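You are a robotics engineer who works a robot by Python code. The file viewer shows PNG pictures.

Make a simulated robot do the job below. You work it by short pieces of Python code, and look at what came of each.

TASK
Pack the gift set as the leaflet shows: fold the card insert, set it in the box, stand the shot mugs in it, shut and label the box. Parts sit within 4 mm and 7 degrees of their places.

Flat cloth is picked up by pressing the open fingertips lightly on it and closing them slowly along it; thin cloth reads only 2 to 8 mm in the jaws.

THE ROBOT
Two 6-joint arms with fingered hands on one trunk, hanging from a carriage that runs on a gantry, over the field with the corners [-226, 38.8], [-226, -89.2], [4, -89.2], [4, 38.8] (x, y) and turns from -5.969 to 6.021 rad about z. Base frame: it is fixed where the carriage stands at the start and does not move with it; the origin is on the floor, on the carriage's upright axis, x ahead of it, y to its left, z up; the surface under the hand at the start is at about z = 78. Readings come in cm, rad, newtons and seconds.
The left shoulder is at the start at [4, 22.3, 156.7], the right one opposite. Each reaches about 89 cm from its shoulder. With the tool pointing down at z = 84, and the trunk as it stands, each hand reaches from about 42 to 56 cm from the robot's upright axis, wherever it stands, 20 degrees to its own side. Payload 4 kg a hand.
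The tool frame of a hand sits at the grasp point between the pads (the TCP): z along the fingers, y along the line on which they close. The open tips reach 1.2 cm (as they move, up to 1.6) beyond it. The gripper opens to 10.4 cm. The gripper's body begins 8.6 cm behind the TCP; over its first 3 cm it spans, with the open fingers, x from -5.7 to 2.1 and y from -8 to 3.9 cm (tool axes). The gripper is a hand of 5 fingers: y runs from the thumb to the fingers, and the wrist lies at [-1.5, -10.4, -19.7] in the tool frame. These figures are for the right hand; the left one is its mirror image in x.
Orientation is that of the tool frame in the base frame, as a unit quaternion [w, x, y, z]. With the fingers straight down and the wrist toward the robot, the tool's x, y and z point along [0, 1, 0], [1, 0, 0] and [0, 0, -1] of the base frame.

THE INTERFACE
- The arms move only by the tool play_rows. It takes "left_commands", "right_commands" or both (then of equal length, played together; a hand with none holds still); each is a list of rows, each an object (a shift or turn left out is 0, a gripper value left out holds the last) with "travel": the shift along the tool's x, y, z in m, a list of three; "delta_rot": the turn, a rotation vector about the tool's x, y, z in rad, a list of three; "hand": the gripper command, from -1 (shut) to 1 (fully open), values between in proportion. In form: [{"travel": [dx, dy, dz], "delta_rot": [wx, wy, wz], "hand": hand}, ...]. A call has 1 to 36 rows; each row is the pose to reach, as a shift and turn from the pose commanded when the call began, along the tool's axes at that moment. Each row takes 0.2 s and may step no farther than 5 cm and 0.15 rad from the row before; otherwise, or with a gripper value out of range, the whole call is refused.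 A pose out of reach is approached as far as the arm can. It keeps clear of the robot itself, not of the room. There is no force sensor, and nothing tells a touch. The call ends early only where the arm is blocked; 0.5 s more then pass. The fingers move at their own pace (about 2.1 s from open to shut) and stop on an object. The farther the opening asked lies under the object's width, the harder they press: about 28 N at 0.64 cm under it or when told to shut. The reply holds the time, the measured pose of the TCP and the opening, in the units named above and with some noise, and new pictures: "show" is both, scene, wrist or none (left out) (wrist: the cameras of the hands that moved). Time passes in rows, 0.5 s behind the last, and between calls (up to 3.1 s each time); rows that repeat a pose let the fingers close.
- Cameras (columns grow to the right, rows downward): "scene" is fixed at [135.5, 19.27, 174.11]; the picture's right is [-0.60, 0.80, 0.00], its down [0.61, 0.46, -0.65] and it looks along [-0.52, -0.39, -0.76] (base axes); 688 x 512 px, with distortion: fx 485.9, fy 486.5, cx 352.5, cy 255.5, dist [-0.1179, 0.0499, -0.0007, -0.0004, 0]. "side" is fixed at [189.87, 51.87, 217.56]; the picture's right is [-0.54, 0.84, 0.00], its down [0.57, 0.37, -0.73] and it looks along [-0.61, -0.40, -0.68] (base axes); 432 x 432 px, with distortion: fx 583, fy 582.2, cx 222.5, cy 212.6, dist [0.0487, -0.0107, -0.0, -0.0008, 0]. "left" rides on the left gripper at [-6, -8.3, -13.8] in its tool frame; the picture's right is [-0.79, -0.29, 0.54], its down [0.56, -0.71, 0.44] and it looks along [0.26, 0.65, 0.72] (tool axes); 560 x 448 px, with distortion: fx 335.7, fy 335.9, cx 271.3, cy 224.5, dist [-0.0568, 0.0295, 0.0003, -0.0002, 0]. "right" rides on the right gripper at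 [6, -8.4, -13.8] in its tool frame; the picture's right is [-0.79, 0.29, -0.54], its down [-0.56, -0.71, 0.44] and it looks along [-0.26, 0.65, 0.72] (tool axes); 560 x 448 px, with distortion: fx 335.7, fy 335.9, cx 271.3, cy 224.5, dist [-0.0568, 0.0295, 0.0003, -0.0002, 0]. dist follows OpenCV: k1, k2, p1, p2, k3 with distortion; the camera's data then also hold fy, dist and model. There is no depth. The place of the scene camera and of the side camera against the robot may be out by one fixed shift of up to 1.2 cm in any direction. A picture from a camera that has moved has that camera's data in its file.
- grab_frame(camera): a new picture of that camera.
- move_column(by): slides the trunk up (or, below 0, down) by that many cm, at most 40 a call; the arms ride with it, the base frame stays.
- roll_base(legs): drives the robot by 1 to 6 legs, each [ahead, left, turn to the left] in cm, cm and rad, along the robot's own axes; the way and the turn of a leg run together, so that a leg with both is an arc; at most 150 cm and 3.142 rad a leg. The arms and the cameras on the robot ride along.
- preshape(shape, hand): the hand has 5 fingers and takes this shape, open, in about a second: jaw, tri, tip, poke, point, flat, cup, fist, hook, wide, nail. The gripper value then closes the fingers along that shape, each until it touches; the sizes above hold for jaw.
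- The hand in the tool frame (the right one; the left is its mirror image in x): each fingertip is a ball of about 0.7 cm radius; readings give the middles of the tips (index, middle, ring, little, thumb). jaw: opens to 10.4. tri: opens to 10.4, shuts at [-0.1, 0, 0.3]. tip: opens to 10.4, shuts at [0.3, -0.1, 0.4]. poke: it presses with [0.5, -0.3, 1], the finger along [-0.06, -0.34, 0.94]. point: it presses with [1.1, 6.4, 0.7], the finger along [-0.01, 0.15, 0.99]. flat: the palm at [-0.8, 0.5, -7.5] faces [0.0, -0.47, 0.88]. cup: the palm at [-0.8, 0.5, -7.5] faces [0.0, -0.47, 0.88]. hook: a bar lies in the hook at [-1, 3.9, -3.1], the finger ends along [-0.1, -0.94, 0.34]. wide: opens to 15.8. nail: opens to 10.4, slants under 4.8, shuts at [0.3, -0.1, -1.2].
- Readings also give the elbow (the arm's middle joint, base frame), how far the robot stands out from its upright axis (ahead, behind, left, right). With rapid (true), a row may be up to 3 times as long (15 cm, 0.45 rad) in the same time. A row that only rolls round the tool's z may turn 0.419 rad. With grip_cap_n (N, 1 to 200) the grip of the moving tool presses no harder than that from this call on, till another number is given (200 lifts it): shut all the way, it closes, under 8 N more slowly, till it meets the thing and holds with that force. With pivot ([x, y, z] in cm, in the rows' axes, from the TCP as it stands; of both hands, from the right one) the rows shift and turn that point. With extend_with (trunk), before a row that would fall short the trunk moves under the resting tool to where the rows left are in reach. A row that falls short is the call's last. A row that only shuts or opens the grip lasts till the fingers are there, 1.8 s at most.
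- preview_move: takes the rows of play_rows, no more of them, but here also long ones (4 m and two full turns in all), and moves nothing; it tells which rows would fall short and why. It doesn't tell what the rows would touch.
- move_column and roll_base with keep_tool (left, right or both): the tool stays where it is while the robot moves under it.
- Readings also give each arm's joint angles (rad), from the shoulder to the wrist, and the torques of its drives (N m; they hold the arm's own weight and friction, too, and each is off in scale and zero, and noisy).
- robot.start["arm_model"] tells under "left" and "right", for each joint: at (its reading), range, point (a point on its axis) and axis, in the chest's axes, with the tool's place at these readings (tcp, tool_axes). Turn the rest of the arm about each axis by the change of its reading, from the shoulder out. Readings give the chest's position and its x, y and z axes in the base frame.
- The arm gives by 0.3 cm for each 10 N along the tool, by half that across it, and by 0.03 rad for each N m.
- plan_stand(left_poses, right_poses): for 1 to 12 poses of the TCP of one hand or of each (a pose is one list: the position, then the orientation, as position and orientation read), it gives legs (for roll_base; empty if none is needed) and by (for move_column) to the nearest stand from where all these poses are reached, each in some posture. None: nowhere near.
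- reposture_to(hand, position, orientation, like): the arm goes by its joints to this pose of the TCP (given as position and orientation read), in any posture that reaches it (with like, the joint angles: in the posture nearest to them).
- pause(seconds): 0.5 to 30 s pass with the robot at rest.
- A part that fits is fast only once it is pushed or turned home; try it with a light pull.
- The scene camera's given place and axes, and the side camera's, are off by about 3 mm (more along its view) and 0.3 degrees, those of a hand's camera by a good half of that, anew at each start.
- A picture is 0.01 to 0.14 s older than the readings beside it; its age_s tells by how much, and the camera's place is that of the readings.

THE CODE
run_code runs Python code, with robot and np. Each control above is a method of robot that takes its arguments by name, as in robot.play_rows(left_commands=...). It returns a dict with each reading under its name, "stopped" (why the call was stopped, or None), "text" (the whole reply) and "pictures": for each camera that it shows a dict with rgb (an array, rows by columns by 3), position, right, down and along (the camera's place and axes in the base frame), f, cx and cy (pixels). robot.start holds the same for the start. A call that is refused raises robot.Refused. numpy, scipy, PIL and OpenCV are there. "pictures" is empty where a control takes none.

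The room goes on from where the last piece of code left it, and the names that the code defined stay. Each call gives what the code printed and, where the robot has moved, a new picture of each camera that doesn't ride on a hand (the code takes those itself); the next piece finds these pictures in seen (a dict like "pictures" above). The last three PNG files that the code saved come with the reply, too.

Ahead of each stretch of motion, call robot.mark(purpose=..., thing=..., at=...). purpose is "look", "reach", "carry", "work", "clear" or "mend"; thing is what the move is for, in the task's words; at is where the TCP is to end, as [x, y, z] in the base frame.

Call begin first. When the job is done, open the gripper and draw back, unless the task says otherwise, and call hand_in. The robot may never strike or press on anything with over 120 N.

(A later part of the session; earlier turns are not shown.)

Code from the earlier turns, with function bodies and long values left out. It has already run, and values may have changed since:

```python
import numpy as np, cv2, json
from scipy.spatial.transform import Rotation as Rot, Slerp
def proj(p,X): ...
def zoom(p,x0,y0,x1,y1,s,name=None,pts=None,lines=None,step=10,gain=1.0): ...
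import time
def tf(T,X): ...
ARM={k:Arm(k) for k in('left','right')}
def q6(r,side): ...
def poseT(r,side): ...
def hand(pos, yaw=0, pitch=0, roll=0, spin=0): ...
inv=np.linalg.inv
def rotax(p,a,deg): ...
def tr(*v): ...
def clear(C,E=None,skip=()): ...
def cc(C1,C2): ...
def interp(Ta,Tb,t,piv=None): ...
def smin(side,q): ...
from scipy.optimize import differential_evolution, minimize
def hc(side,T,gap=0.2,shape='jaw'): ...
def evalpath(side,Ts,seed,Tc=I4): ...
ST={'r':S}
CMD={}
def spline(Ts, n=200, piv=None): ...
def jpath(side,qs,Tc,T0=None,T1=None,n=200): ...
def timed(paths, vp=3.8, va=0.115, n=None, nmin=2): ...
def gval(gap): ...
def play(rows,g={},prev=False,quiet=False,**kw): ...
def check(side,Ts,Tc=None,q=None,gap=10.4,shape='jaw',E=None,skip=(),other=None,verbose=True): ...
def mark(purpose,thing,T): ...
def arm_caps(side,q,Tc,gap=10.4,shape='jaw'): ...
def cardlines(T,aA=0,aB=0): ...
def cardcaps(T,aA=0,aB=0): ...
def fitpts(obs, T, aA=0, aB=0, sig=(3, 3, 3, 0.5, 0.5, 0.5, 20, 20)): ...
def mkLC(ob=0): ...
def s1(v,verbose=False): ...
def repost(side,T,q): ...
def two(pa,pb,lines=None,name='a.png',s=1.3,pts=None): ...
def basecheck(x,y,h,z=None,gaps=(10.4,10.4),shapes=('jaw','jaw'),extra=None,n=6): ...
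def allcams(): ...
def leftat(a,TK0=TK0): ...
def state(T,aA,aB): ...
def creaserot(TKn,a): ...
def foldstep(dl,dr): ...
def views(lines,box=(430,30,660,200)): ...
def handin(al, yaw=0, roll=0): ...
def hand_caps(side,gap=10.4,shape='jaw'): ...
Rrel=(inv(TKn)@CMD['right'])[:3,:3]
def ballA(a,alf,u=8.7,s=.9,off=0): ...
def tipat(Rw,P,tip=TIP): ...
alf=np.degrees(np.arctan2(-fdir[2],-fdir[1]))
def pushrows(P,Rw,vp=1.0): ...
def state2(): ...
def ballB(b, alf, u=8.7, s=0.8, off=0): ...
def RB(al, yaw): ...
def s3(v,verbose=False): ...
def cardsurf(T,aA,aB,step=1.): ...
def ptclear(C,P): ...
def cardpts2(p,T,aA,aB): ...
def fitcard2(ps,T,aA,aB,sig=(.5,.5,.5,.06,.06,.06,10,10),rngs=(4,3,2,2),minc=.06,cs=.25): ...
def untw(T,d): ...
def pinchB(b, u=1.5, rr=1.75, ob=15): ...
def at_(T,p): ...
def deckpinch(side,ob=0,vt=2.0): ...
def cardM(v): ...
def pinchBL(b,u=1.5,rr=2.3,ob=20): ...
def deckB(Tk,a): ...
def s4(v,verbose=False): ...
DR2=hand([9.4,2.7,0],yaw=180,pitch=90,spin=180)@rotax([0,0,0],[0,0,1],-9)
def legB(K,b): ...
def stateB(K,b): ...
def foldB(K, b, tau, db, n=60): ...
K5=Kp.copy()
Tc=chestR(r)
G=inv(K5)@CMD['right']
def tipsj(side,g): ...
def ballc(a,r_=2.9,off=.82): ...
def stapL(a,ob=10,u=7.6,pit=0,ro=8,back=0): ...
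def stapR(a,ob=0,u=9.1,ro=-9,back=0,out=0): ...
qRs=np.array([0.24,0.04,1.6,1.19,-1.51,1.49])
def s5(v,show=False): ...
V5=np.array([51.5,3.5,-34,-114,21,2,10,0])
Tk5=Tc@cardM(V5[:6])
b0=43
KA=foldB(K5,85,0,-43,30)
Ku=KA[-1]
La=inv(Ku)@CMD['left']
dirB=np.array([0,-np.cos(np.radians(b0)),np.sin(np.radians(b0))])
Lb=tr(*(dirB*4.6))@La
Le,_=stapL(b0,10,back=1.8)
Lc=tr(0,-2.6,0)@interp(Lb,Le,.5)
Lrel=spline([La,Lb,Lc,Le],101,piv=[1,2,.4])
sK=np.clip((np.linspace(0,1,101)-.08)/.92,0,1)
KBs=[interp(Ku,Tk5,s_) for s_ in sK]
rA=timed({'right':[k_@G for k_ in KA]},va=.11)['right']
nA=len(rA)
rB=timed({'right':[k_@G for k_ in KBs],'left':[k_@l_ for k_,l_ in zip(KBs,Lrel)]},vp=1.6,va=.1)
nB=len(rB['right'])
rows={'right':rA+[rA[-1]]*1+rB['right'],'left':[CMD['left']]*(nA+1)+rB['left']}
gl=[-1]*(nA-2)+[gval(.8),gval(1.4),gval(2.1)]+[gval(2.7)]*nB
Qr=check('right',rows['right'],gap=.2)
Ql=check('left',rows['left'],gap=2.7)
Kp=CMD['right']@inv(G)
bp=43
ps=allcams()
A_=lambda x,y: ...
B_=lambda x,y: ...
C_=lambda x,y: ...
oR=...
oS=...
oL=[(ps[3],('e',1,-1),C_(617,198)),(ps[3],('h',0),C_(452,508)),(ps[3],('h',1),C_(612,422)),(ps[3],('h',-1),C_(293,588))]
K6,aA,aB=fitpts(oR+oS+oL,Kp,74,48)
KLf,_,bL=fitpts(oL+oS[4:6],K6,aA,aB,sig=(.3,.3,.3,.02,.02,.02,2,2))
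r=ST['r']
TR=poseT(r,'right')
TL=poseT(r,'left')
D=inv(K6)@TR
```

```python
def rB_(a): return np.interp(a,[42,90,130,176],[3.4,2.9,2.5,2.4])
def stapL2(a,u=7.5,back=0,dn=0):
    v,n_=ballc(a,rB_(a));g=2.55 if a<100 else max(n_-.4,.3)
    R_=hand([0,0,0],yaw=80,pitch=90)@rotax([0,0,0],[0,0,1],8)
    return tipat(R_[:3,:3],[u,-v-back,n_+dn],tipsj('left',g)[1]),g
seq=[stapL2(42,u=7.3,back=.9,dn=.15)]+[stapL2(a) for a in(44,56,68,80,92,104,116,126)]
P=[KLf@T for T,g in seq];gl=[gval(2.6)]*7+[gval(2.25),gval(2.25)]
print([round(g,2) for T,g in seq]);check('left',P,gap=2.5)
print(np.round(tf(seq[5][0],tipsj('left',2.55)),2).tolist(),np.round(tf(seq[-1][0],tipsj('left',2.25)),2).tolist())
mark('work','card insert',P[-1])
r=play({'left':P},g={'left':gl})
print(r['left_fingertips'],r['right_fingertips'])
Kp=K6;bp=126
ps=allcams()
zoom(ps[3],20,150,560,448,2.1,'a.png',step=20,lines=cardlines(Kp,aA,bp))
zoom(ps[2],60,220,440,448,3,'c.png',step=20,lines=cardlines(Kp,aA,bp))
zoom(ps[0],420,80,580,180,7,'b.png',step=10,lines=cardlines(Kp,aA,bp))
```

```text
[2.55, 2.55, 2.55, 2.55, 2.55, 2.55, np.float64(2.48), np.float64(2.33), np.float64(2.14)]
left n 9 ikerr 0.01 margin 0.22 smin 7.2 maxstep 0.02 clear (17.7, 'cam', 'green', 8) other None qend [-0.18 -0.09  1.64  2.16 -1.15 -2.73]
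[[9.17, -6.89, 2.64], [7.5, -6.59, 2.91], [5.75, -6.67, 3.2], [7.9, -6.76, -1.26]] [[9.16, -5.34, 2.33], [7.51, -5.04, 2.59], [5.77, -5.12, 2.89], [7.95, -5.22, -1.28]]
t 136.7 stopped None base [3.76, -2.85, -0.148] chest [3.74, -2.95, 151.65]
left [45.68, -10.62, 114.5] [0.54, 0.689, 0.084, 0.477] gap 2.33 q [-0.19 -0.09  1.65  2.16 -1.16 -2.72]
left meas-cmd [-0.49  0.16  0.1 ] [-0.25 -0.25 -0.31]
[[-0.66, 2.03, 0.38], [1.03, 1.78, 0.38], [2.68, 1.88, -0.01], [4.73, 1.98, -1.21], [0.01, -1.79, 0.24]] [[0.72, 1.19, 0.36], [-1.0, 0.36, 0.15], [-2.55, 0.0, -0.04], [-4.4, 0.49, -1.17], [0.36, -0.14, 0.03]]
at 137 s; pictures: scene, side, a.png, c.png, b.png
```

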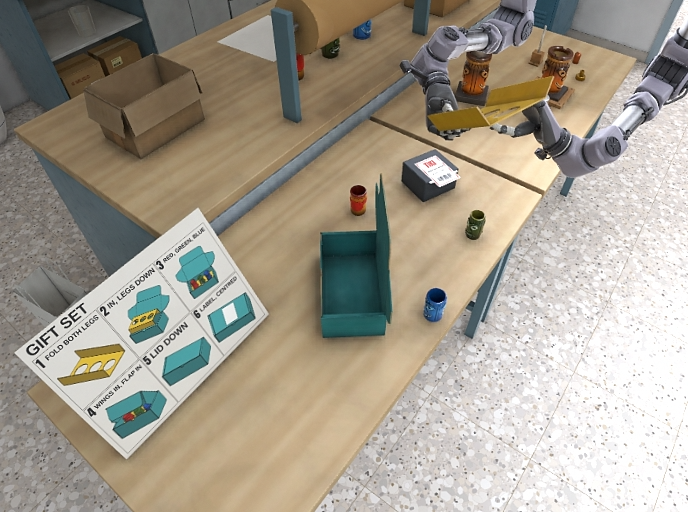

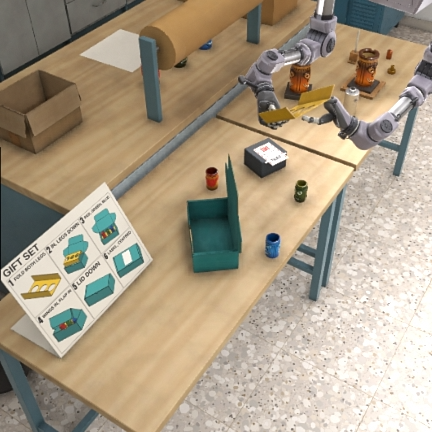

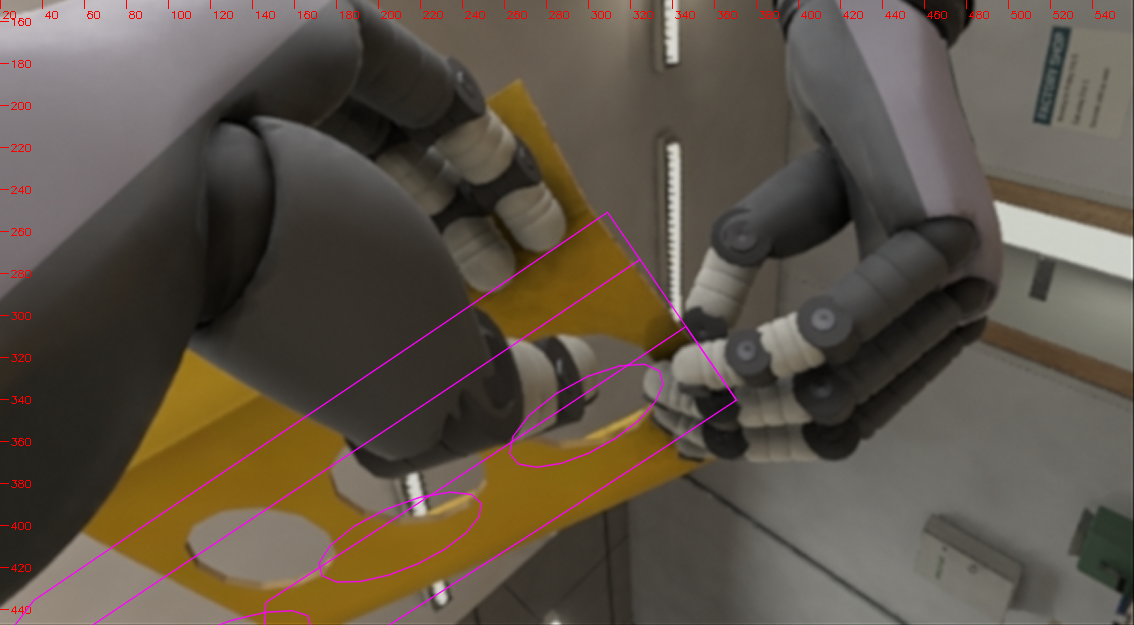

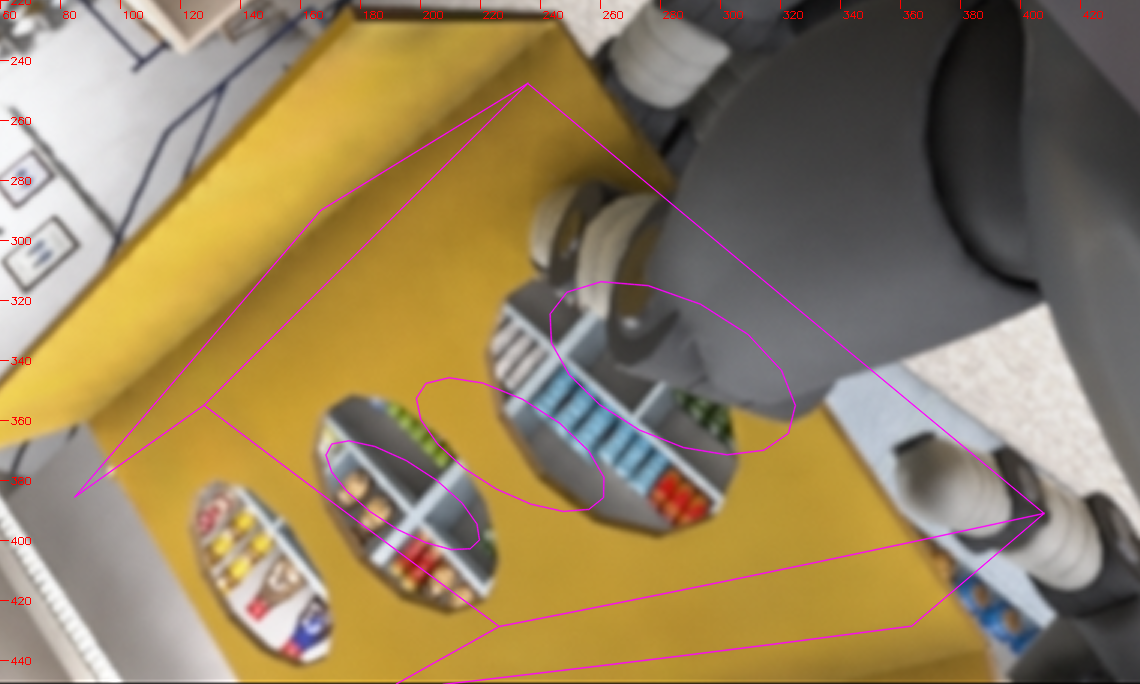

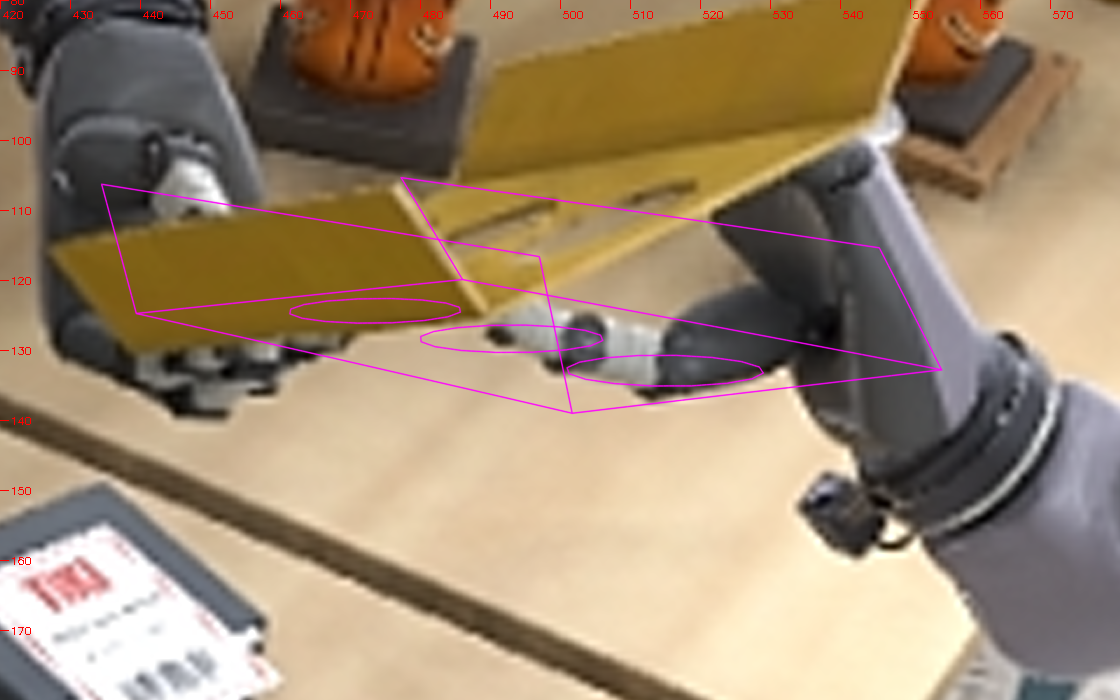

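```python
zoom(ps[3],20,150,560,448,2.1,'a.png',step=20)
zoom(ps[2],20,180,440,448,2.7,'c.png',step=20)
zoom(ps[0],415,60,575,160,7,'b.png',step=10)
```

```text
at 137 s; pictures: a.png, c.png, b.png
```

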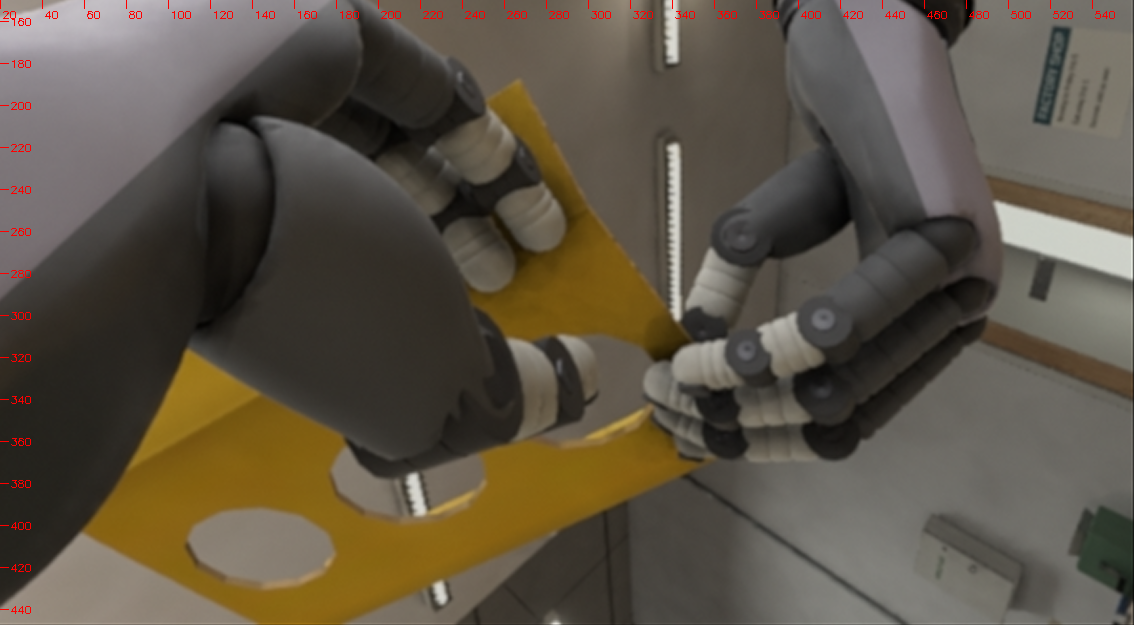

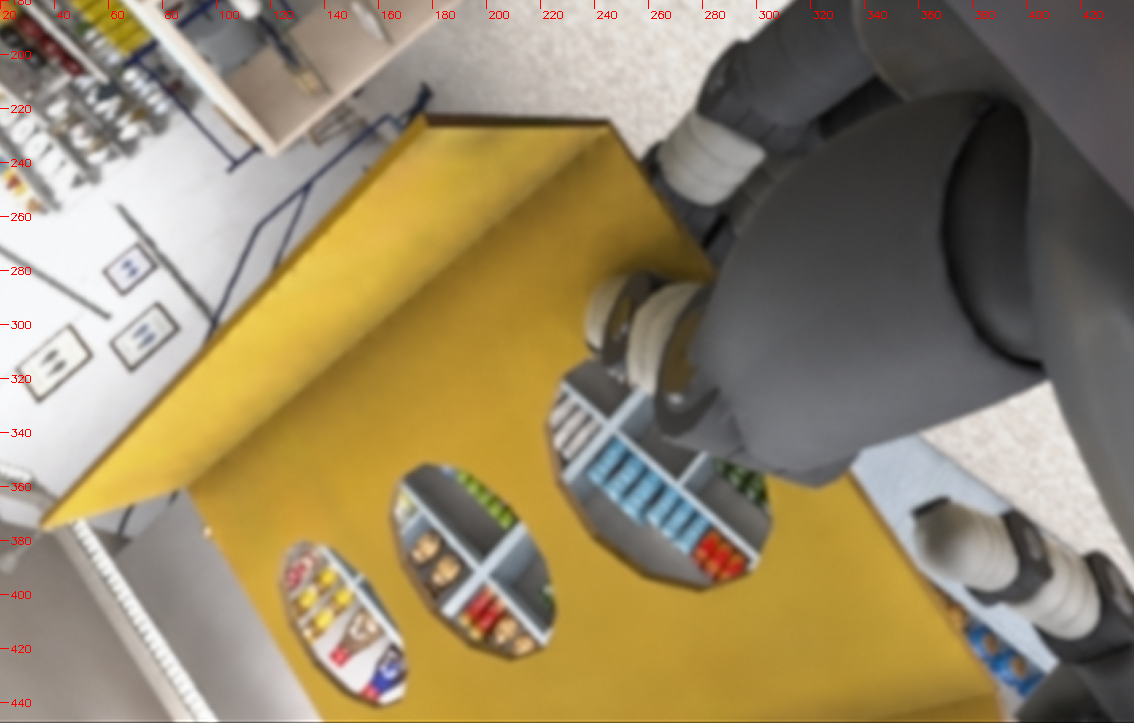

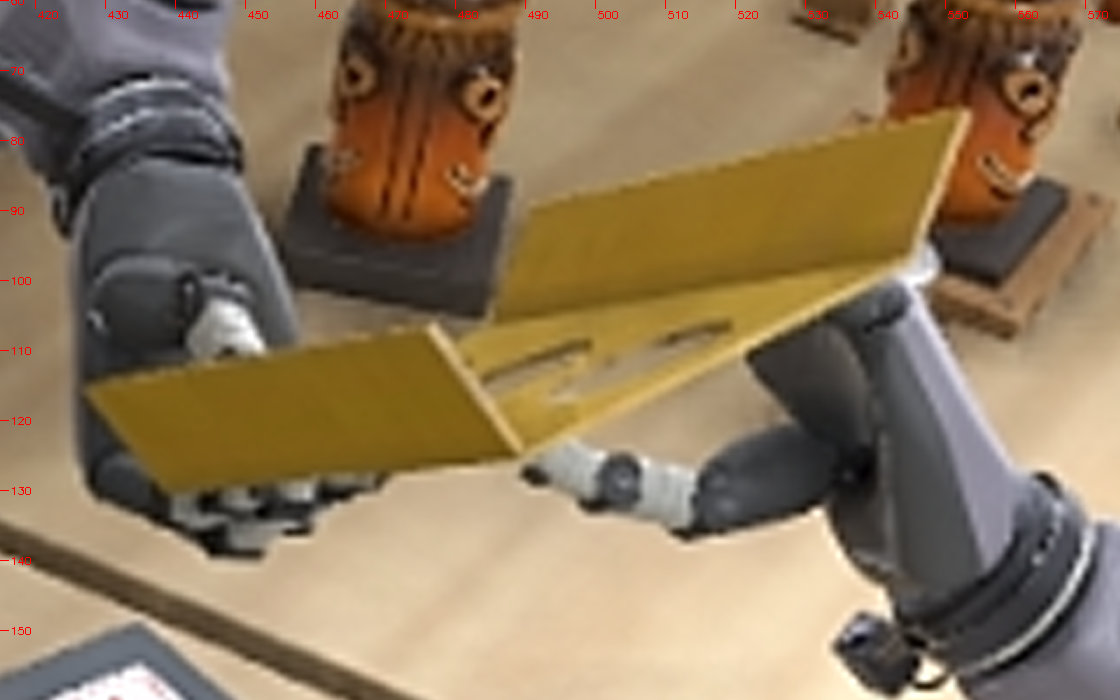

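```python
A_=lambda x,y:np.array([20+x/2.7,180+y/2.7]);B_=lambda x,y:np.array([415+x/7,60+y/7]);C_=lambda x,y:np.array([20+x/2.1,150+y/2.1])
oR=[(ps[2],('c',1,1),A_(608,125)),(ps[2],('e',1,1),A_(424,120)),(ps[2],('e',-1,1),A_(40,527)),(ps[2],('c',-1,1),A_(187,487)),(ps[2],('c',1,-1),A_(997,690)),(ps[2],('h',-1),A_(344,623)),(ps[2],('h',0),A_(472,561))]
oS=[(ps[0],('c',1,1),B_(168,491)),(ps[0],('e',1,1),B_(84,386)),(ps[0],('e',-1,1),B_(433,324)),(ps[0],('c',-1,1),B_(520,452)),(ps[0],('c',-1,-1),B_(915,256)),(ps[0],('e',-1,-1),B_(968,110)),(ps[0],('e',1,-1),B_(528,205)),(ps[0],('c',1,-1),B_(495,318))]
oL=[(ps[3],('e',1,-1),C_(519,81)),(ps[3],('c',1,-1),C_(588,210)),(ps[3],('h',0),C_(408,476)),(ps[3],('h',-1),C_(261,547))]
K7,aA,aB=fitpts(oR+oS+oL,K6@rotax([9,3,0],[1,0,0],-22),74,50)
r=ST['r'];TR=poseT(r,'right');TL=poseT(r,'left')
D=inv(K7)@TR;print(' right hand turn vs deck',np.round(np.degrees(Rot.from_matrix(D[:3,:3]@DR2[:3,:3].T).as_rotvec()),1),'tips',np.round(tf(D,r['right_fingertips']),2).tolist())
print('left tips',np.round(tf(inv(K7)@TL,r['left_fingertips']),2).tolist())
print('turn',np.degrees(Rot.from_matrix((inv(K6)@K7)[:3,:3]).as_rotvec()))
print(ptclear(hc('left',TL,2.3),cardsurf(K7,aA,aB)))
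views(cardlines(K7,aA,aB),box=(400,50,630,220))
```

```text
pts res [ 0.8  3.2 -0.2  1.5 -0.2 -0.5  1.1  0.6 -4.8 -2.1 -0.1  0.3 -0.3  0.  -0.2  1.  -0.3  1.4 -0.8  1.7  1.   1.7 -1.2  1.8 -0.8  0.7  0.3  1.  -1.5
  2.7  0.4 -0.2 -0.1 -0.6 -0.1 -1.4  0.7 -1.7] legs [72.   43.81]
 right hand turn vs deck [ 20.6 -13.9   0.6] tips [[9.21, 3.88, -0.21], [9.38, 1.96, -0.3], [9.62, 0.43, -0.71], [10.99, -0.97, -1.75], [9.26, 2.9, 0.81]]
left tips [[9.63, -6.59, -0.28], [7.95, -6.38, -0.54], [6.28, -6.66, -0.6], [4.15, -7.66, -0.95], [9.1, -5.34, -3.92]]
turn [-19.41  10.7   -3.79]
(-0.1, 'f1')
at 137 s; pictures: a.png, b.png
```

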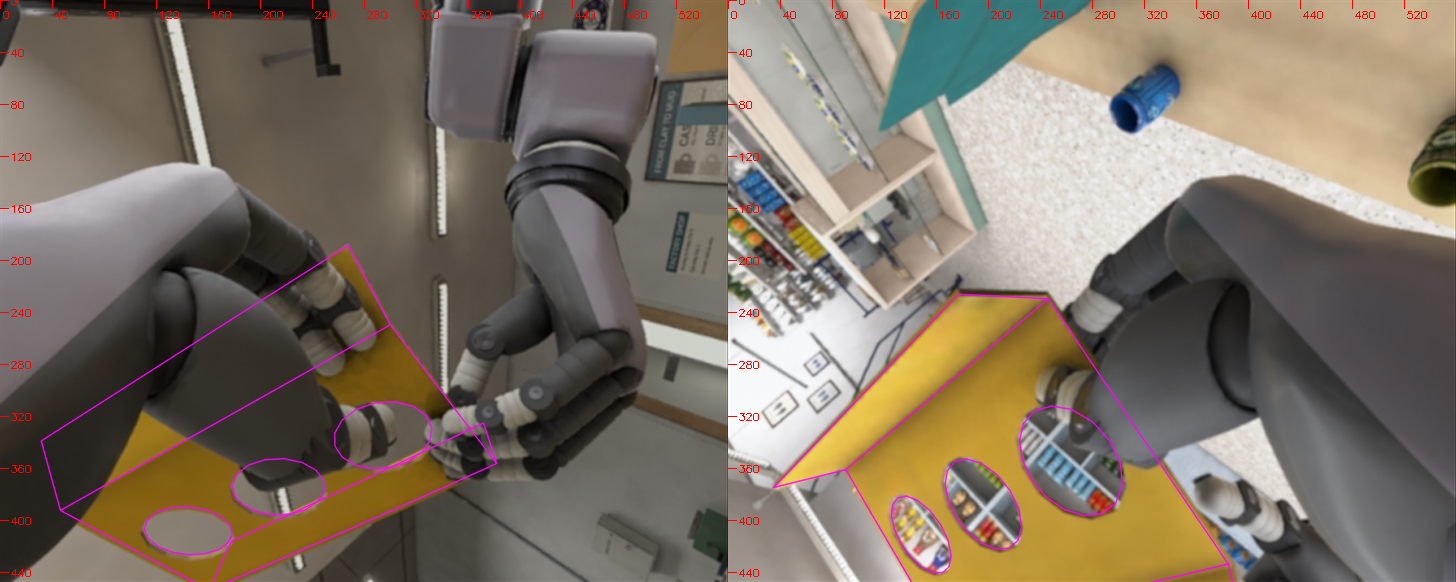

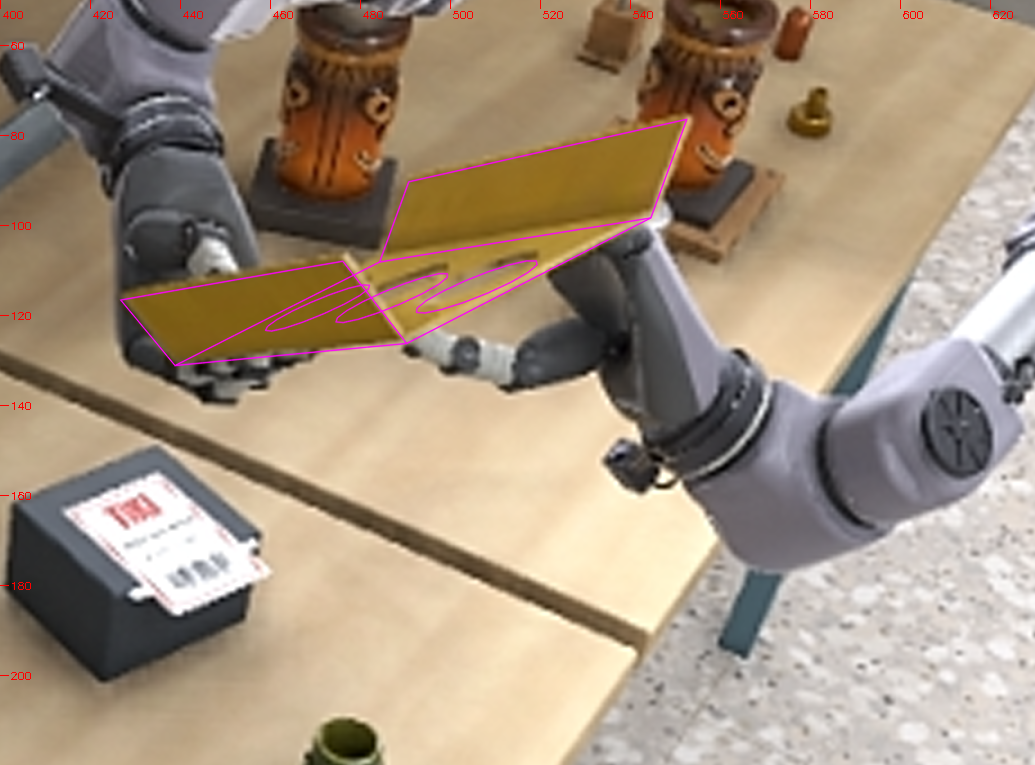

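```python
for g in(.3,2.5,5):
    print(g,[(np.round(a,1).tolist(),np.round(b,1).tolist(),rr,n_) for a,b,rr,n_ in hand_caps('left',g) if n_ in('f1','th')])
print(alf,np.round(Rrel,2))
zoom(ps[3],150,150,420,340,4,'a.png',step=20)
uv=proj(ps[1],TL[:3,3]);zoom(ps[1],uv[0]-50,uv[1]-45,uv[0]+50,uv[1]+35,10,'c.png',step=20)
```

```text
0.3 [([0.8, 2.8, -9.4], [0.9, 3.1, -4.5], 1.0, 'f1'), ([0.9, 3.1, -4.5], [1.0, 0.8, 0.4], 0.75, 'f1'), ([-0.6, -3.6, -11.5], [-0.3, -3.7, -5.0], 1.6, 'th'), ([-0.3, -3.7, -5.0], [-0.0, -1.0, 0.3], 0.85, 'th')]
2.5 [([0.8, 2.8, -9.4], [0.9, 3.7, -4.5], 1.0, 'f1'), ([0.9, 3.7, -4.5], [1.0, 2.0, 0.4], 0.75, 'f1'), ([-0.6, -3.6, -11.5], [-0.3, -4.0, -5.0], 1.6, 'th'), ([-0.3, -4.0, -5.0], [-0.0, -2.0, 0.3], 0.85, 'th')]
5 [([0.8, 2.8, -9.4], [0.9, 4.3, -4.5], 1.0, 'f1'), ([0.9, 4.3, -4.5], [1.0, 3.2, 0.4], 0.75, 'f1'), ([-0.6, -3.6, -11.5], [-0.3, -4.5, -5.0], 1.6, 'th'), ([-0.3, -4.5, -5.0], [-0.0, -3.3, 0.3], 0.85, 'th')]
126.11188640192977 [[ 0.92  0.18  0.34]
 [-0.16 -0.61  0.77]
 [ 0.35 -0.77 -0.53]]
at 137 s; pictures: a.png, c.png
```

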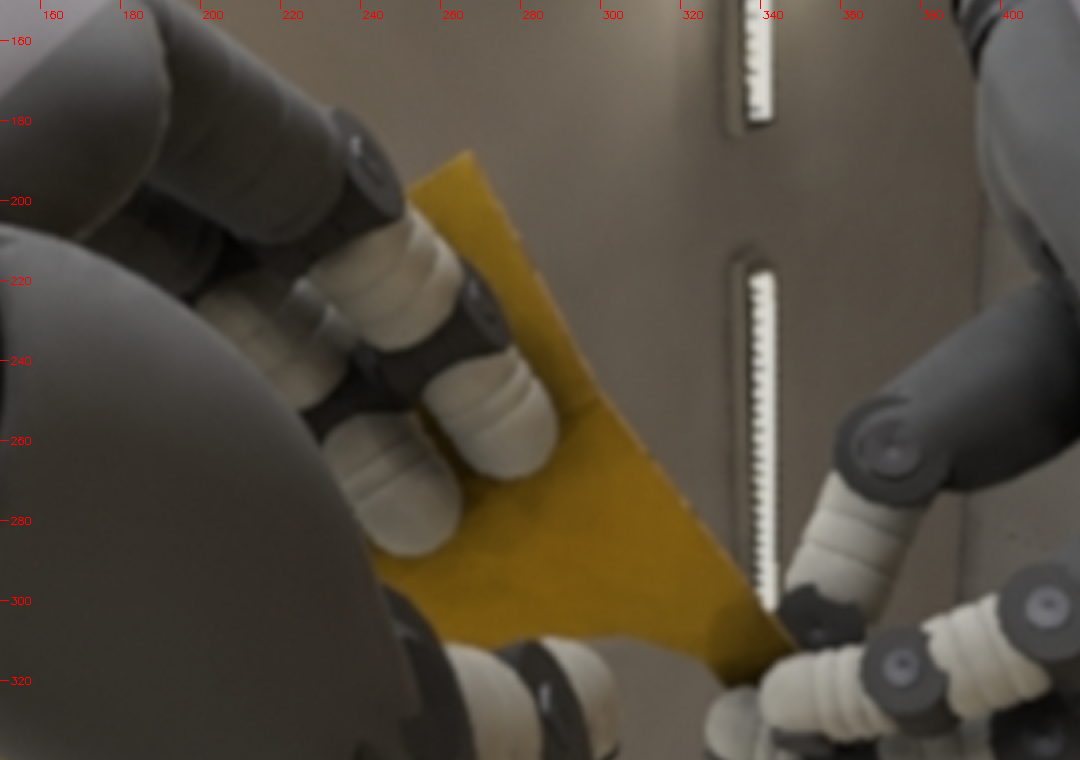

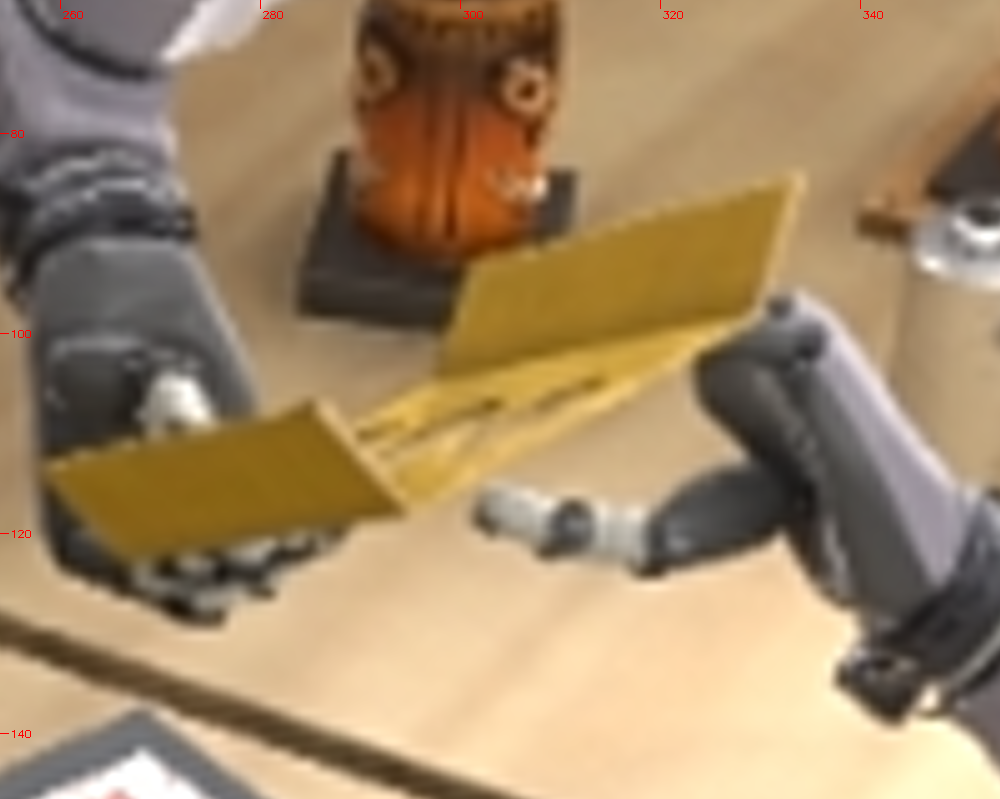

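```python
G6=inv(K6)@CMD['right'];G7=inv(K7)@CMD['right']
def leftrel(psi,ob=10,ro=8):  # left hand attitude in the card frame; psi: tool z below the deck plane
    return (rotax([0,0,0],[1,0,0],-psi)@hand([0,0,0],yaw=90-ob,pitch=90)@rotax([0,0,0],[0,0,1],ro))[:3,:3]
def postL(b,psi,g=1.5,u=7.5,s=1.0,off=0,ob=10,ro=8):
    alf=psi+22
    c=ballA(b,alf,u,s,off)*[1,-1,1]
    return tipat(leftrel(psi,ob,ro),c,tipsj('left',g)[1])
TLn=CMD['left']
for psi in(0,20,40,60,80,90):
    L_=postL(43 if psi>70 else 110,psi);K_=TLn@inv(L_)
    o=[]
    for G_ in(G6,G7):
        q=qRs
        for t in np.linspace(0,1,6):q,e=ARM['right'].ik(inv(Tc)@interp(CMD['right'],K_@G_,t),q)
        o.append((np.round(q,2).tolist(),round(e,2),round(ARM['right'].margin(q),2),round(smin('right',q),1),cc(arm_caps('right',q,Tc,.2),arm_caps('left',q6(ST['r'],'left'),Tc,1.5))))
    print(psi,np.round(K_[:3,3],1),o)
print(np.round(tf(postL(43,83),tipsj('left',1.5)),2))
```

```text
0 [ 55.4  -7.1 117.2] [([-0.01, -0.03, 1.8, 1.14, -1.09, 1.71], np.float64(0.0), np.float64(0.37), np.float64(7.7), (3.9, 'f3', 'th')), ([-0.09, -0.17, 1.91, 0.83, -0.99, 1.48], np.float64(0.0), np.float64(0.23), np.float64(7.8), (4.8, 'f3', 'th'))]
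20 [ 55.4  -8.2 119.2] [([-0.1, -0.07, 1.92, 1.11, -0.88, 1.45], np.float64(0.0), np.float64(0.33), np.float64(6.7), (4.9, 'f3', 'th')), ([-0.18, -0.22, 1.98, 0.86, -0.74, 1.17], np.float64(0.0), np.float64(0.18), np.float64(6.6), (5.7, 'f3', 'th'))]
40 [ 54.7  -8.9 121.2] [([-0.19, -0.1, 1.99, 1.23, -0.68, 1.07], np.float64(0.0), np.float64(0.3), np.float64(5.4), (5.3, 'f3', 'f0')), ([-0.26, -0.23, 2.02, 1.16, -0.51, 0.67], np.float64(0.0), np.float64(0.17), np.float64(4.4), (5.8, 'th', 'f0'))]
60 [ 53.4  -9.1 123. ] [([-0.27, -0.07, 2.01, 1.64, -0.51, 0.46], np.float64(0.0), np.float64(0.33), np.float64(3.6), (5.4, 'f3', 'f0')), ([-0.3, -0.09, 1.94, 2.15, -0.38, -0.38], np.float64(0.01), np.float64(0.31), np.float64(2.2), (5.6, 'th', 'f0'))]
80 [ 49.7 -10.  128.2] [([-0.35, 0.05, 2.09, 2.29, -0.46, -0.31], np.float64(0.0), np.float64(0.43), np.float64(3.0), (8.0, 'f3', 'f1')), ([-0.34, -0.02, 1.92, 2.79, -0.6, -1.15], np.float64(0.0), np.float64(0.08), np.float64(6.5), (8.5, 'th', 'f0'))]
90 [ 48.3  -9.4 128.6] [([-0.37, 0.05, 2.01, 2.59, -0.6, -0.73], np.float64(0.0), np.float64(0.27), np.float64(5.5), (8.1, 'f3', 'f0')), ([-0.34, -0.05, 1.84, 2.86, -0.79, -1.35], np.float64(0.16), np.float64(0.0), np.float64(8.4), (7.7, 'th', 'f0'))]
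[[  9.12 -10.18   2.19]
 [  7.5   -9.9    1.93]
 [  5.8   -9.62   2.05]
 [  8.04 -13.03   1.74]]
at 137 s; pictures: none, as the robot has not moved
```

```python
qLs=q6(ST['r'],'left');qRn=q6(ST['r'],'right')
for roll in(0,15,30,45):
  for yaw in(0,10):
    piv=tf(K6,[9,0,0])
    Kx=rotax(piv,[0,0,1],yaw)@K6@rotax([0,0,0],[1,0,0],roll)
    for G_,nm in((G6,'6'),(G7,'7')):
        TRx=Kx@G6;Kg_=TRx@inv(G_)
        Kend=CMD['right']@inv(G_)
        TsL=[interp(Kend,Kg_,t)@postL(110 if t<1 else 100,80*t+3) for t in np.linspace(0,1,7)]+[Kg_@postL(43,83,off=1.5)]
        a,Ql,m1,s1=evalpath('left',TsL,qLs,Tc);b,Qr,m2,s2=evalpath('right',[interp(CMD['right'],TRx,t) for t in np.linspace(0,1,4)],qRn,Tc)
        print(roll,yaw,nm,'L',round(a,2),round(m1,2),round(s1,1),np.round(Ql[-1],2),'R',round(m2,2),round(s2,1),cc(arm_caps('right',Qr[-1],Tc,.2),arm_caps('left',Ql[-2],Tc,1.5)))
```

```text
0 0 6 L -8.62 0.0 4.1 [-0.67 -0.4   2.38 -2.86  1.06  1.52] R 0.37 7.7 (11.7, 'f3', 'f2')
0 0 7 L -15.01 0.0 3.3 [-1.15 -0.4   2.4  -2.5   1.03 -0.54] R 0.37 7.7 (16.8, 'elbow', 'palm')
0 10 6 L -10.43 0.0 1.9 [-0.88 -0.4   2.37 -2.86  0.88  1.08] R 0.37 7.7 (15.3, 'f3', 'f3')
0 10 7 L -16.2 0.0 3.6 [-1.15 -0.4   2.31 -2.34  1.   -0.53] R 0.37 7.7 (16.5, 'elbow', 'f3')
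15 0 6 L -8.5 0.0 5.9 [-0.43 -0.4   2.11 -0.69  0.71 -2.55] R 0.32 6.9 (13.2, 'elbow', 'elbow')
15 0 7 L -11.81 0.0 1.8 [-0.94 -0.4   2.43 -2.86  0.98  0.63] R 0.32 6.9 (16.4, 'f3', 'f3')
15 10 6 L -8.08 0.0 2.8 [-0.61 -0.4   2.31 -2.86  0.84 -3.  ] R 0.37 7.4 (16.1, 'elbow', 'elbow')
15 10 7 L -12.96 0.0 2.1 [-1.15 -0.4   2.37 -2.5   0.98  0.18] R 0.37 7.4 (18.9, 'elbow', 'palm')
30 0 6 L -1.74 0.0 5.8 [-0.57 -0.4   2.25  0.76 -0.92 -1.8 ] R 0.28 5.8 (13.7, 'elbow', 'elbow')
30 0 7 L -11.25 0.0 0.7 [-0.63 -0.4   2.39 -2.86  0.97 -3.  ] R 0.28 5.8 (9.7, 'th', 'f0')
30 10 6 L -2.95 0.0 5.6 [-0.66 -0.4   2.27  0.75 -0.84 -1.99] R 0.37 6.4 (16.8, 'f3', 'f2')
30 10 7 L -11.31 0.0 4.1 [-0.99 -0.4   2.2  -2.34  0.71  0.55] R 0.37 6.4 (17.6, 'f3', 'f3')
45 0 6 L -0.05 0.0 5.1 [-0.47 -0.24  2.02  1.4  -0.73 -2.09] R 0.28 4.4 (6.2, 'f3', 'f0')
45 0 7 L -5.54 0.0 6.9 [-0.64 -0.4   2.35  0.6  -0.97 -2.11] R 0.28 4.4 (13.5, 'elbow', 'elbow')
45 10 6 L -0.55 0.0 4.6 [-0.56 -0.4   2.03  1.41 -0.64 -2.27] R 0.35 5.2 (10.1, 'f3', 'f1')
45 10 7 L -6.88 0.0 6.9 [-0.74 -0.4   2.36  0.66 -0.91 -2.34] R 0.35 5.2 (18.6, 'elbow', 'elbow')
at 137 s; pictures: none, as the robot has not moved
```

```python
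Gm=interp(G6,G7,.5);Km=CMD['right']@inv(Gm)
def s7(v,show=False):
    Kx=Tc@cardM(v[:6]);ob,ro=v[6:8];ts=np.linspace(0,1,6)
    TsL=[interp(Km,Kx,t)@postL(110,80*t+3,ob=10+(ob-10)*t,ro=8+(ro-8)*t) for t in ts]+[Kx@postL(43,83,off=1.5,ob=ob,ro=ro)]
    a,Ql,m1,s1=evalpath('left',TsL,qLs,Tc);b,Qr,m2,s2=evalpath('right',[interp(Km,Kx,t)@Gm for t in ts],qRn,Tc)
    mv=np.abs(Ql[-1]-qLs).max()+np.abs(Qr[-1]-qRn).max()
    if show:print(np.round(v,1),'\nL',np.round(Ql,2),m1,s1,'\nR',np.round(Qr,2),m2,s2,mv,cc(arm_caps('left',Ql[-2],Tc,1.5),arm_caps('right',Qr[-1],Tc,.2)),clear(arm_caps('left',Ql[-1],Tc,1.5)+arm_caps('right',Qr[-1],Tc,.2))[0],np.round(Kx[:3,3],1))
    return -min(a,1)-min(b,1)+.1*mv
t0=time.time()
f=differential_evolution(s7,[(44,54),(0,12),(-42,-28),(-112,-80),(0,28),(55,95),(0,22),(0,14)],maxiter=16,popsize=6,seed=2,polish=False,tol=0)
print(f.fun,time.time()-t0);s7(f.x,True);V7=f.x
```

```text
-1.2906398131522427 20.031811714172363
[ 50.5   6.7 -37.8 -91.3   5.9  65.9  21.6   3.7] 
L [[-0.33 -0.25  2.01  1.65 -1.01 -2.35]
 [-0.36 -0.26  1.96  1.74 -0.92 -2.45]
 [-0.38 -0.25  1.88  1.88 -0.84 -2.53]
 [-0.37 -0.25  1.79  2.03 -0.78 -2.59]
 [-0.35 -0.24  1.7   2.18 -0.75 -2.6 ]
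 [-0.32 -0.22  1.62  2.29 -0.73 -2.55]
 [-0.26 -0.15  1.35  2.5  -0.89 -2.75]] 0.14573447421046054 4.849801246279857 
R [[-0.05 -0.03  1.86  1.13 -1.08  1.73]
 [-0.04 -0.05  1.84  1.12 -1.01  1.48]
 [-0.04 -0.07  1.82  1.13 -0.94  1.22]
 [-0.04 -0.08  1.81  1.16 -0.88  0.95]
 [-0.05 -0.09  1.8   1.22 -0.83  0.66]
 [-0.05 -0.1   1.8   1.3  -0.79  0.36]] 0.2991709036135645 5.860483918102955 1.7188908723311822 (5.8, 'f1', 'f3') (13.3, 'th', 'green') [ 54.7  -3.9 113.8]
at 137 s; pictures: none, as the robot has not moved
```

```python
V7=np.array([50.5,7,-37.8,-92,6,66,20,4]);Kx=Tc@cardM(V7[:6]);TRx=Kx@Gm
L0=inv(K6)@CMD['left']
L1=stapL2(44,back=1.0)[0];L2=stapL2(44,back=3.6,dn=.6)[0]
L3=tr(0,-3.2,0.5)@inv(Gm@inv(G6))@postL(43,83,ob=20,ro=4) if False else None
Dm=G6@inv(Gm)   # mid-twist card frame in the untwisted card frame
L4=Dm@postL(43,83,ob=20,ro=4,off=2.6)
L3=tr(0,-1.2,0)@interp(L2,L4,.45,piv=[1,1.5,.4])
Lrel=spline([L0,L1,L2,L3,L4],161,piv=[1,1.5,.4])
tt=np.linspace(0,1,161);sK=np.clip((tt-.13)/.87,0,1)
Rs_=[interp(CMD['right'],TRx,s_) for s_ in sK]
Ls_=[R_@inv(G6)@l_ for R_,l_ in zip(Rs_,Lrel)]
r1=timed({'right':Rs_[:22],'left':Ls_[:22]},vp=1.2,va=.08);r2=timed({'right':Rs_[21:],'left':Ls_[21:]},vp=2,va=.1)
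rows={s:r1[s]+r2[s] for s in r1}
Qr=check('right',rows['right'],gap=.2);Ql=check('left',rows['left'],gap=2.)
for i in range(len(Qr)):
    print(i,[ptclear(hc('left',rows['left'][i],2.0),cardsurf(rows['right'][i]@inv(G_),74,44)) for G_ in(G6,Gm,G7)],cc(arm_caps('left',Ql[i],Tc,2),arm_caps('right',Qr[i],Tc,.2)),np.round(rows['left'][i][:3,3],1),np.round(Ql[i],2))
```

```text
right n 23 ikerr 0.01 margin 0.28 smin 5.8 maxstep 0.12 clear (13.6, 'f3', 'flap', 22) other None qend [-0.06 -0.12  1.81  1.29 -0.79  0.35]
left n 23 ikerr 0.02 margin 0.01 smin 5.8 maxstep 0.10 clear (12.5, 'th', 'green', 21) other None qend [-0.26 -0.14  1.31  2.54 -0.92 -2.8 ]
0 [(-0.4, 'f0'), (-0.6, 'f2'), (0.1, 'f1')] (3.2, 'th', 'f3') [ 45.9 -10.5 114.2] [-0.19 -0.08  1.64  2.16 -1.15 -2.73]
1 [(-0.5, 'f0'), (-0.4, 'f2'), (0.9, 'f1')] (4.0, 'th', 'f3') [ 45.3 -10.  113.8] [-0.2  -0.07  1.64  2.18 -1.16 -2.74]
2 [(-0.6, 'f2'), (0.5, 'f1'), (1.9, 'f1')] (4.9, 'th', 'f3') [ 44.6  -9.3 113.5] [-0.22 -0.05  1.64  2.2  -1.18 -2.75]
3 [(-0.5, 'f2'), (1.4, 'f1'), (2.9, 'f1')] (5.9, 'th', 'f3') [ 43.8  -8.7 113.2] [-0.24 -0.04  1.65  2.22 -1.19 -2.76]
4 [(0.3, 'f2'), (2.3, 'f1'), (3.9, 'f1')] (6.9, 'th', 'f3') [ 42.9  -8.1 113. ] [-0.26 -0.02  1.66  2.24 -1.19 -2.77]
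5 [(1.1, 'f2'), (3.1, 'f1'), (4.8, 'f1')] (8.0, 'th', 'f3') [ 42.   -7.5 113. ] [-0.29 -0.01  1.68  2.25 -1.2  -2.78]
6 [(1.8, 'f2'), (3.7, 'f1'), (5.5, 'f1')] (8.8, 'th', 'f3') [ 41.3  -7.1 113. ] [-0.31  0.    1.7   2.26 -1.2  -2.78]
7 [(2.0, 'f2'), (4.0, 'f1'), (5.7, 'f1')] (9.1, 'th', 'f3') [ 41.  -7. 113.] [-0.31  0.    1.7   2.27 -1.2  -2.79]
8 [(2.6, 'f1'), (4.3, 'f1'), (6.2, 'f1')] (9.7, 'th', 'f3') [ 40.5  -6.6 112.8] [-0.32  0.01  1.68  2.29 -1.23 -2.81]
9 [(3.0, 'f1'), (4.6, 'f1'), (6.5, 'f1')] (10.2, 'th', 'f3') [ 40.1  -6.3 112. ] [-0.29  0.01  1.58  2.36 -1.32 -2.91]
10 [(3.2, 'f1'), (4.6, 'f1'), (6.5, 'f1')] (10.7, 'th', 'f3') [ 40.   -6.1 110.8] [-0.28  0.01  1.5   2.4  -1.35 -2.97]
11 [(3.3, 'f1'), (4.6, 'f1'), (6.5, 'f1')] (11.1, 'f1', 'f3') [ 39.9  -6.  109.5] [-0.29 -0.    1.48  2.43 -1.32 -2.99]
12 [(3.4, 'f2'), (4.6, 'f2'), (6.5, 'f1')] (11.3, 'f1', 'f3') [ 40.   -5.9 108.3] [-0.32 -0.02  1.47  2.45 -1.26 -2.99]
13 [(3.4, 'f2'), (4.5, 'f2'), (6.4, 'f1')] (11.4, 'f1', 'f3') [ 40.2  -6.  107.2] [-0.34 -0.04  1.47  2.46 -1.2  -2.99]
14 [(3.4, 'f2'), (4.4, 'f2'), (6.3, 'f1')] (11.4, 'f1', 'f3') [ 40.5  -6.1 106. ] [-0.34 -0.05  1.45  2.48 -1.16 -2.98]
15 [(3.3, 'f2'), (4.3, 'f2'), (6.2, 'f1')] (11.5, 'f1', 'f3') [ 40.9  -6.3 105. ] [-0.33 -0.06  1.4   2.51 -1.15 -2.99]
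16 [(3.3, 'f2'), (4.1, 'f2'), (5.9, 'f1')] (11.5, 'f1', 'f3') [ 41.5  -6.6 104.1] [-0.31 -0.08  1.35  2.53 -1.14 -2.99]
17 [(3.1, 'f2'), (3.9, 'f2'), (5.5, 'f1')] (11.4, 'f1', 'f3') [ 42.1  -7.  103.3] [-0.3  -0.09  1.32  2.55 -1.11 -2.98]
18 [(3.0, 'f2'), (3.5, 'f2'), (5.0, 'f2')] (11.3, 'f1', 'f3') [ 42.8  -7.4 102.6] [-0.28 -0.1   1.3   2.56 -1.08 -2.95]
19 [(2.8, 'f2'), (3.1, 'f2'), (4.3, 'f2')] (11.1, 'f1', 'f3') [ 43.5  -7.9 102.1] [-0.27 -0.12  1.29  2.57 -1.04 -2.92]
20 [(2.6, 'f2'), (2.7, 'f2'), (3.5, 'f2')] (10.9, 'f1', 'f3') [ 44.2  -8.4 101.7] [-0.26 -0.13  1.29  2.56 -0.98 -2.87]
21 [(2.4, 'f2'), (2.3, 'f2'), (2.8, 'f2')] (10.7, 'f1', 'f3') [ 44.8  -8.8 101.5] [-0.26 -0.14  1.3   2.55 -0.94 -2.82]
22 [(2.4, 'f2'), (2.2, 'f2'), (2.6, 'f2')] (10.7, 'f1', 'f3') [ 45.1  -8.9 101.5] [-0.26 -0.14  1.31  2.54 -0.92 -2.8 ]
at 137 s; pictures: none, as the robot has not moved
```

```python
q2_=Ql[7];TLx=Ls_[-1];qx=Ql[-1]
Lj=jpath('left',[q2_,qx],Tc,r1['left'][-1],TLx,n=140);Rj=[interp(r1['right'][-1],TRx,t) for t in np.linspace(0,1,140)]
Lj=[tr(*(-Tc[:3,0]*2.2*np.sin(np.pi*t)))@T for T,t in zip(Lj,np.linspace(0,1,140))]
r2=timed({'right':Rj,'left':Lj},vp=2,va=.1)
rows={s:r1[s][:-1]+r2[s] for s in r1}
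Qr=check('right',rows['right'],gap=.2);Ql=check('left',rows['left'],gap=2.)
for i in range(5,len(Qr)):
    print(i,[ptclear(hc('left',rows['left'][i],2.0),cardsurf(rows['right'][i]@inv(G_),74,44))[0] for G_ in(G6,Gm,G7)],cc(arm_caps('left',Ql[i],Tc,2),arm_caps('right',Qr[i],Tc,.2))[0],np.round(rows['left'][i][:3,3],1),np.round(Ql[i],2))
```

```text
right n 22 ikerr 0.01 margin 0.28 smin 5.8 maxstep 0.11 clear (13.6, 'f3', 'flap', 21) other None qend [-0.06 -0.12  1.81  1.29 -0.79  0.35]
left n 22 ikerr 0.02 margin 0.20 smin 5.8 maxstep 0.04 clear (12.5, 'th', 'green', 21) other None qend [-0.26 -0.14  1.31  2.54 -0.92 -2.8 ]
5 [1.1, 3.1, 4.8] 8.0 [ 42.   -7.5 113. ] [-0.29 -0.01  1.68  2.25 -1.2  -2.78]
6 [1.8, 3.7, 5.5] 8.8 [ 41.3  -7.1 113. ] [-0.31  0.    1.7   2.26 -1.2  -2.78]
7 [1.9, 3.8, 5.5] 9.1 [ 41.   -7.  112.8] [-0.32 -0.    1.69  2.28 -1.2  -2.79]
8 [1.6, 3.3, 5.2] 9.3 [ 41.   -7.  112.2] [-0.33 -0.01  1.68  2.29 -1.18 -2.79]
9 [1.3, 2.8, 4.8] 9.4 [ 41.1  -7.  111.5] [-0.33 -0.02  1.66  2.32 -1.16 -2.8 ]
10 [1.2, 2.4, 4.4] 9.5 [ 41.1  -7.  110.7] [-0.34 -0.03  1.63  2.34 -1.14 -2.8 ]
11 [1.2, 2.1, 4.1] 9.5 [ 41.2  -7.  109.9] [-0.34 -0.04  1.61  2.36 -1.12 -2.8 ]
12 [1.3, 1.8, 3.8] 9.5 [ 41.4  -7.1 109.1] [-0.35 -0.05  1.59  2.38 -1.11 -2.8 ]
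13 [1.3, 1.6, 3.6] 9.5 [ 41.6  -7.2 108.3] [-0.34 -0.07  1.56  2.4  -1.09 -2.8 ]
14 [1.4, 1.4, 3.3] 9.5 [ 42.   -7.4 107.4] [-0.34 -0.08  1.53  2.42 -1.06 -2.8 ]
15 [1.4, 1.3, 3.1] 9.5 [ 42.4  -7.5 106.5] [-0.33 -0.09  1.5   2.44 -1.04 -2.8 ]
16 [1.4, 1.3, 3.0] 9.6 [ 42.8  -7.7 105.5] [-0.32 -0.1   1.46  2.46 -1.02 -2.8 ]
17 [1.5, 1.4, 2.8] 9.7 [ 43.4  -8.  104.6] [-0.31 -0.11  1.43  2.47 -0.99 -2.8 ]
18 [1.6, 1.5, 2.7] 9.8 [ 43.9  -8.3 103.6] [-0.29 -0.12  1.39  2.49 -0.97 -2.8 ]
19 [1.9, 1.8, 2.6] 10.2 [ 44.5  -8.6 102.6] [-0.28 -0.13  1.35  2.52 -0.94 -2.8 ]
20 [2.2, 2.0, 2.6] 10.5 [ 44.9  -8.8 101.8] [-0.26 -0.14  1.32  2.53 -0.92 -2.8 ]
21 [2.4, 2.2, 2.6] 10.7 [ 45.1  -8.9 101.5] [-0.26 -0.14  1.31  2.54 -0.92 -2.8 ]
at 137 s; pictures: none, as the robot has not moved
```

```python
Lj=jpath('left',[q2_,qx],Tc,r1['left'][-1],TLx,n=140)
Lj=[tr(*(-Tc[:3,0]*3.0*np.sin(np.pi*t)))@T for T,t in zip(Lj,np.linspace(0,1,140))]
r2=timed({'right':Rj,'left':Lj},vp=2,va=.1)
rows={s:r1[s][:-1]+r2[s] for s in r1};n=len(rows['left'])
Ql=check('left',rows['left'],gap=2.)
mark('mend','card insert',rows['left'][-1])
r=play(rows,g={'left':[gval(2.25)]*8+[gval(1.5)]*(n-8)})
print(r['left_fingertips'],r['right_fingertips'])
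Kp=CMD['right']@inv(Gm);bp=44
ps=allcams()
zoom(ps[3],20,60,560,448,2.1,'a.png',step=20,lines=cardlines(Kp,aA,bp))
zoom(ps[2],20,180,440,448,2.7,'c.png',step=20,lines=cardlines(Kp,aA,bp))
zoom(ps[0],430,90,590,210,7,'b.png',step=10,lines=cardlines(Kp,aA,bp))
```

```text
left n 22 ikerr 0.02 margin 0.19 smin 5.8 maxstep 0.04 clear (12.5, 'th', 'green', 21) other None qend [-0.26 -0.14  1.31  2.54 -0.92 -2.8 ]
t 141.5 stopped None base [3.76, -2.85, -0.148] chest [3.75, -2.95, 151.65]
right [53.68, -13.27, 115.46] [-0.45, 0.571, 0.371, 0.578] gap 0.22 q [-0.06 -0.11  1.8   1.3  -0.78  0.34]
left [45.06, -8.88, 101.61] [0.5, 0.712, 0.38, 0.314] gap 1.45 q [-0.26 -0.14  1.31  2.53 -0.92 -2.8 ]
right meas-cmd [ 0.1  -0.2  -0.09] [-0.04 -0.19  0.16]
left meas-cmd [-0.02  0.05  0.11] [-0.09 -0.38 -0.  ]
[[-0.65, 1.51, 0.41], [0.97, 1.42, 0.41], [2.76, 1.46, -0.02], [4.64, 1.6, -1.24], [-0.01, -1.51, 0.24]] [[0.63, 0.9, 0.32], [-0.95, 0.49, 0.28], [-2.56, 0.16, -0.08], [-4.4, 0.49, -1.17], [0.08, -0.38, 0.1]]
at 141 s; pictures: scene, side, a.png, c.png, b.png
```

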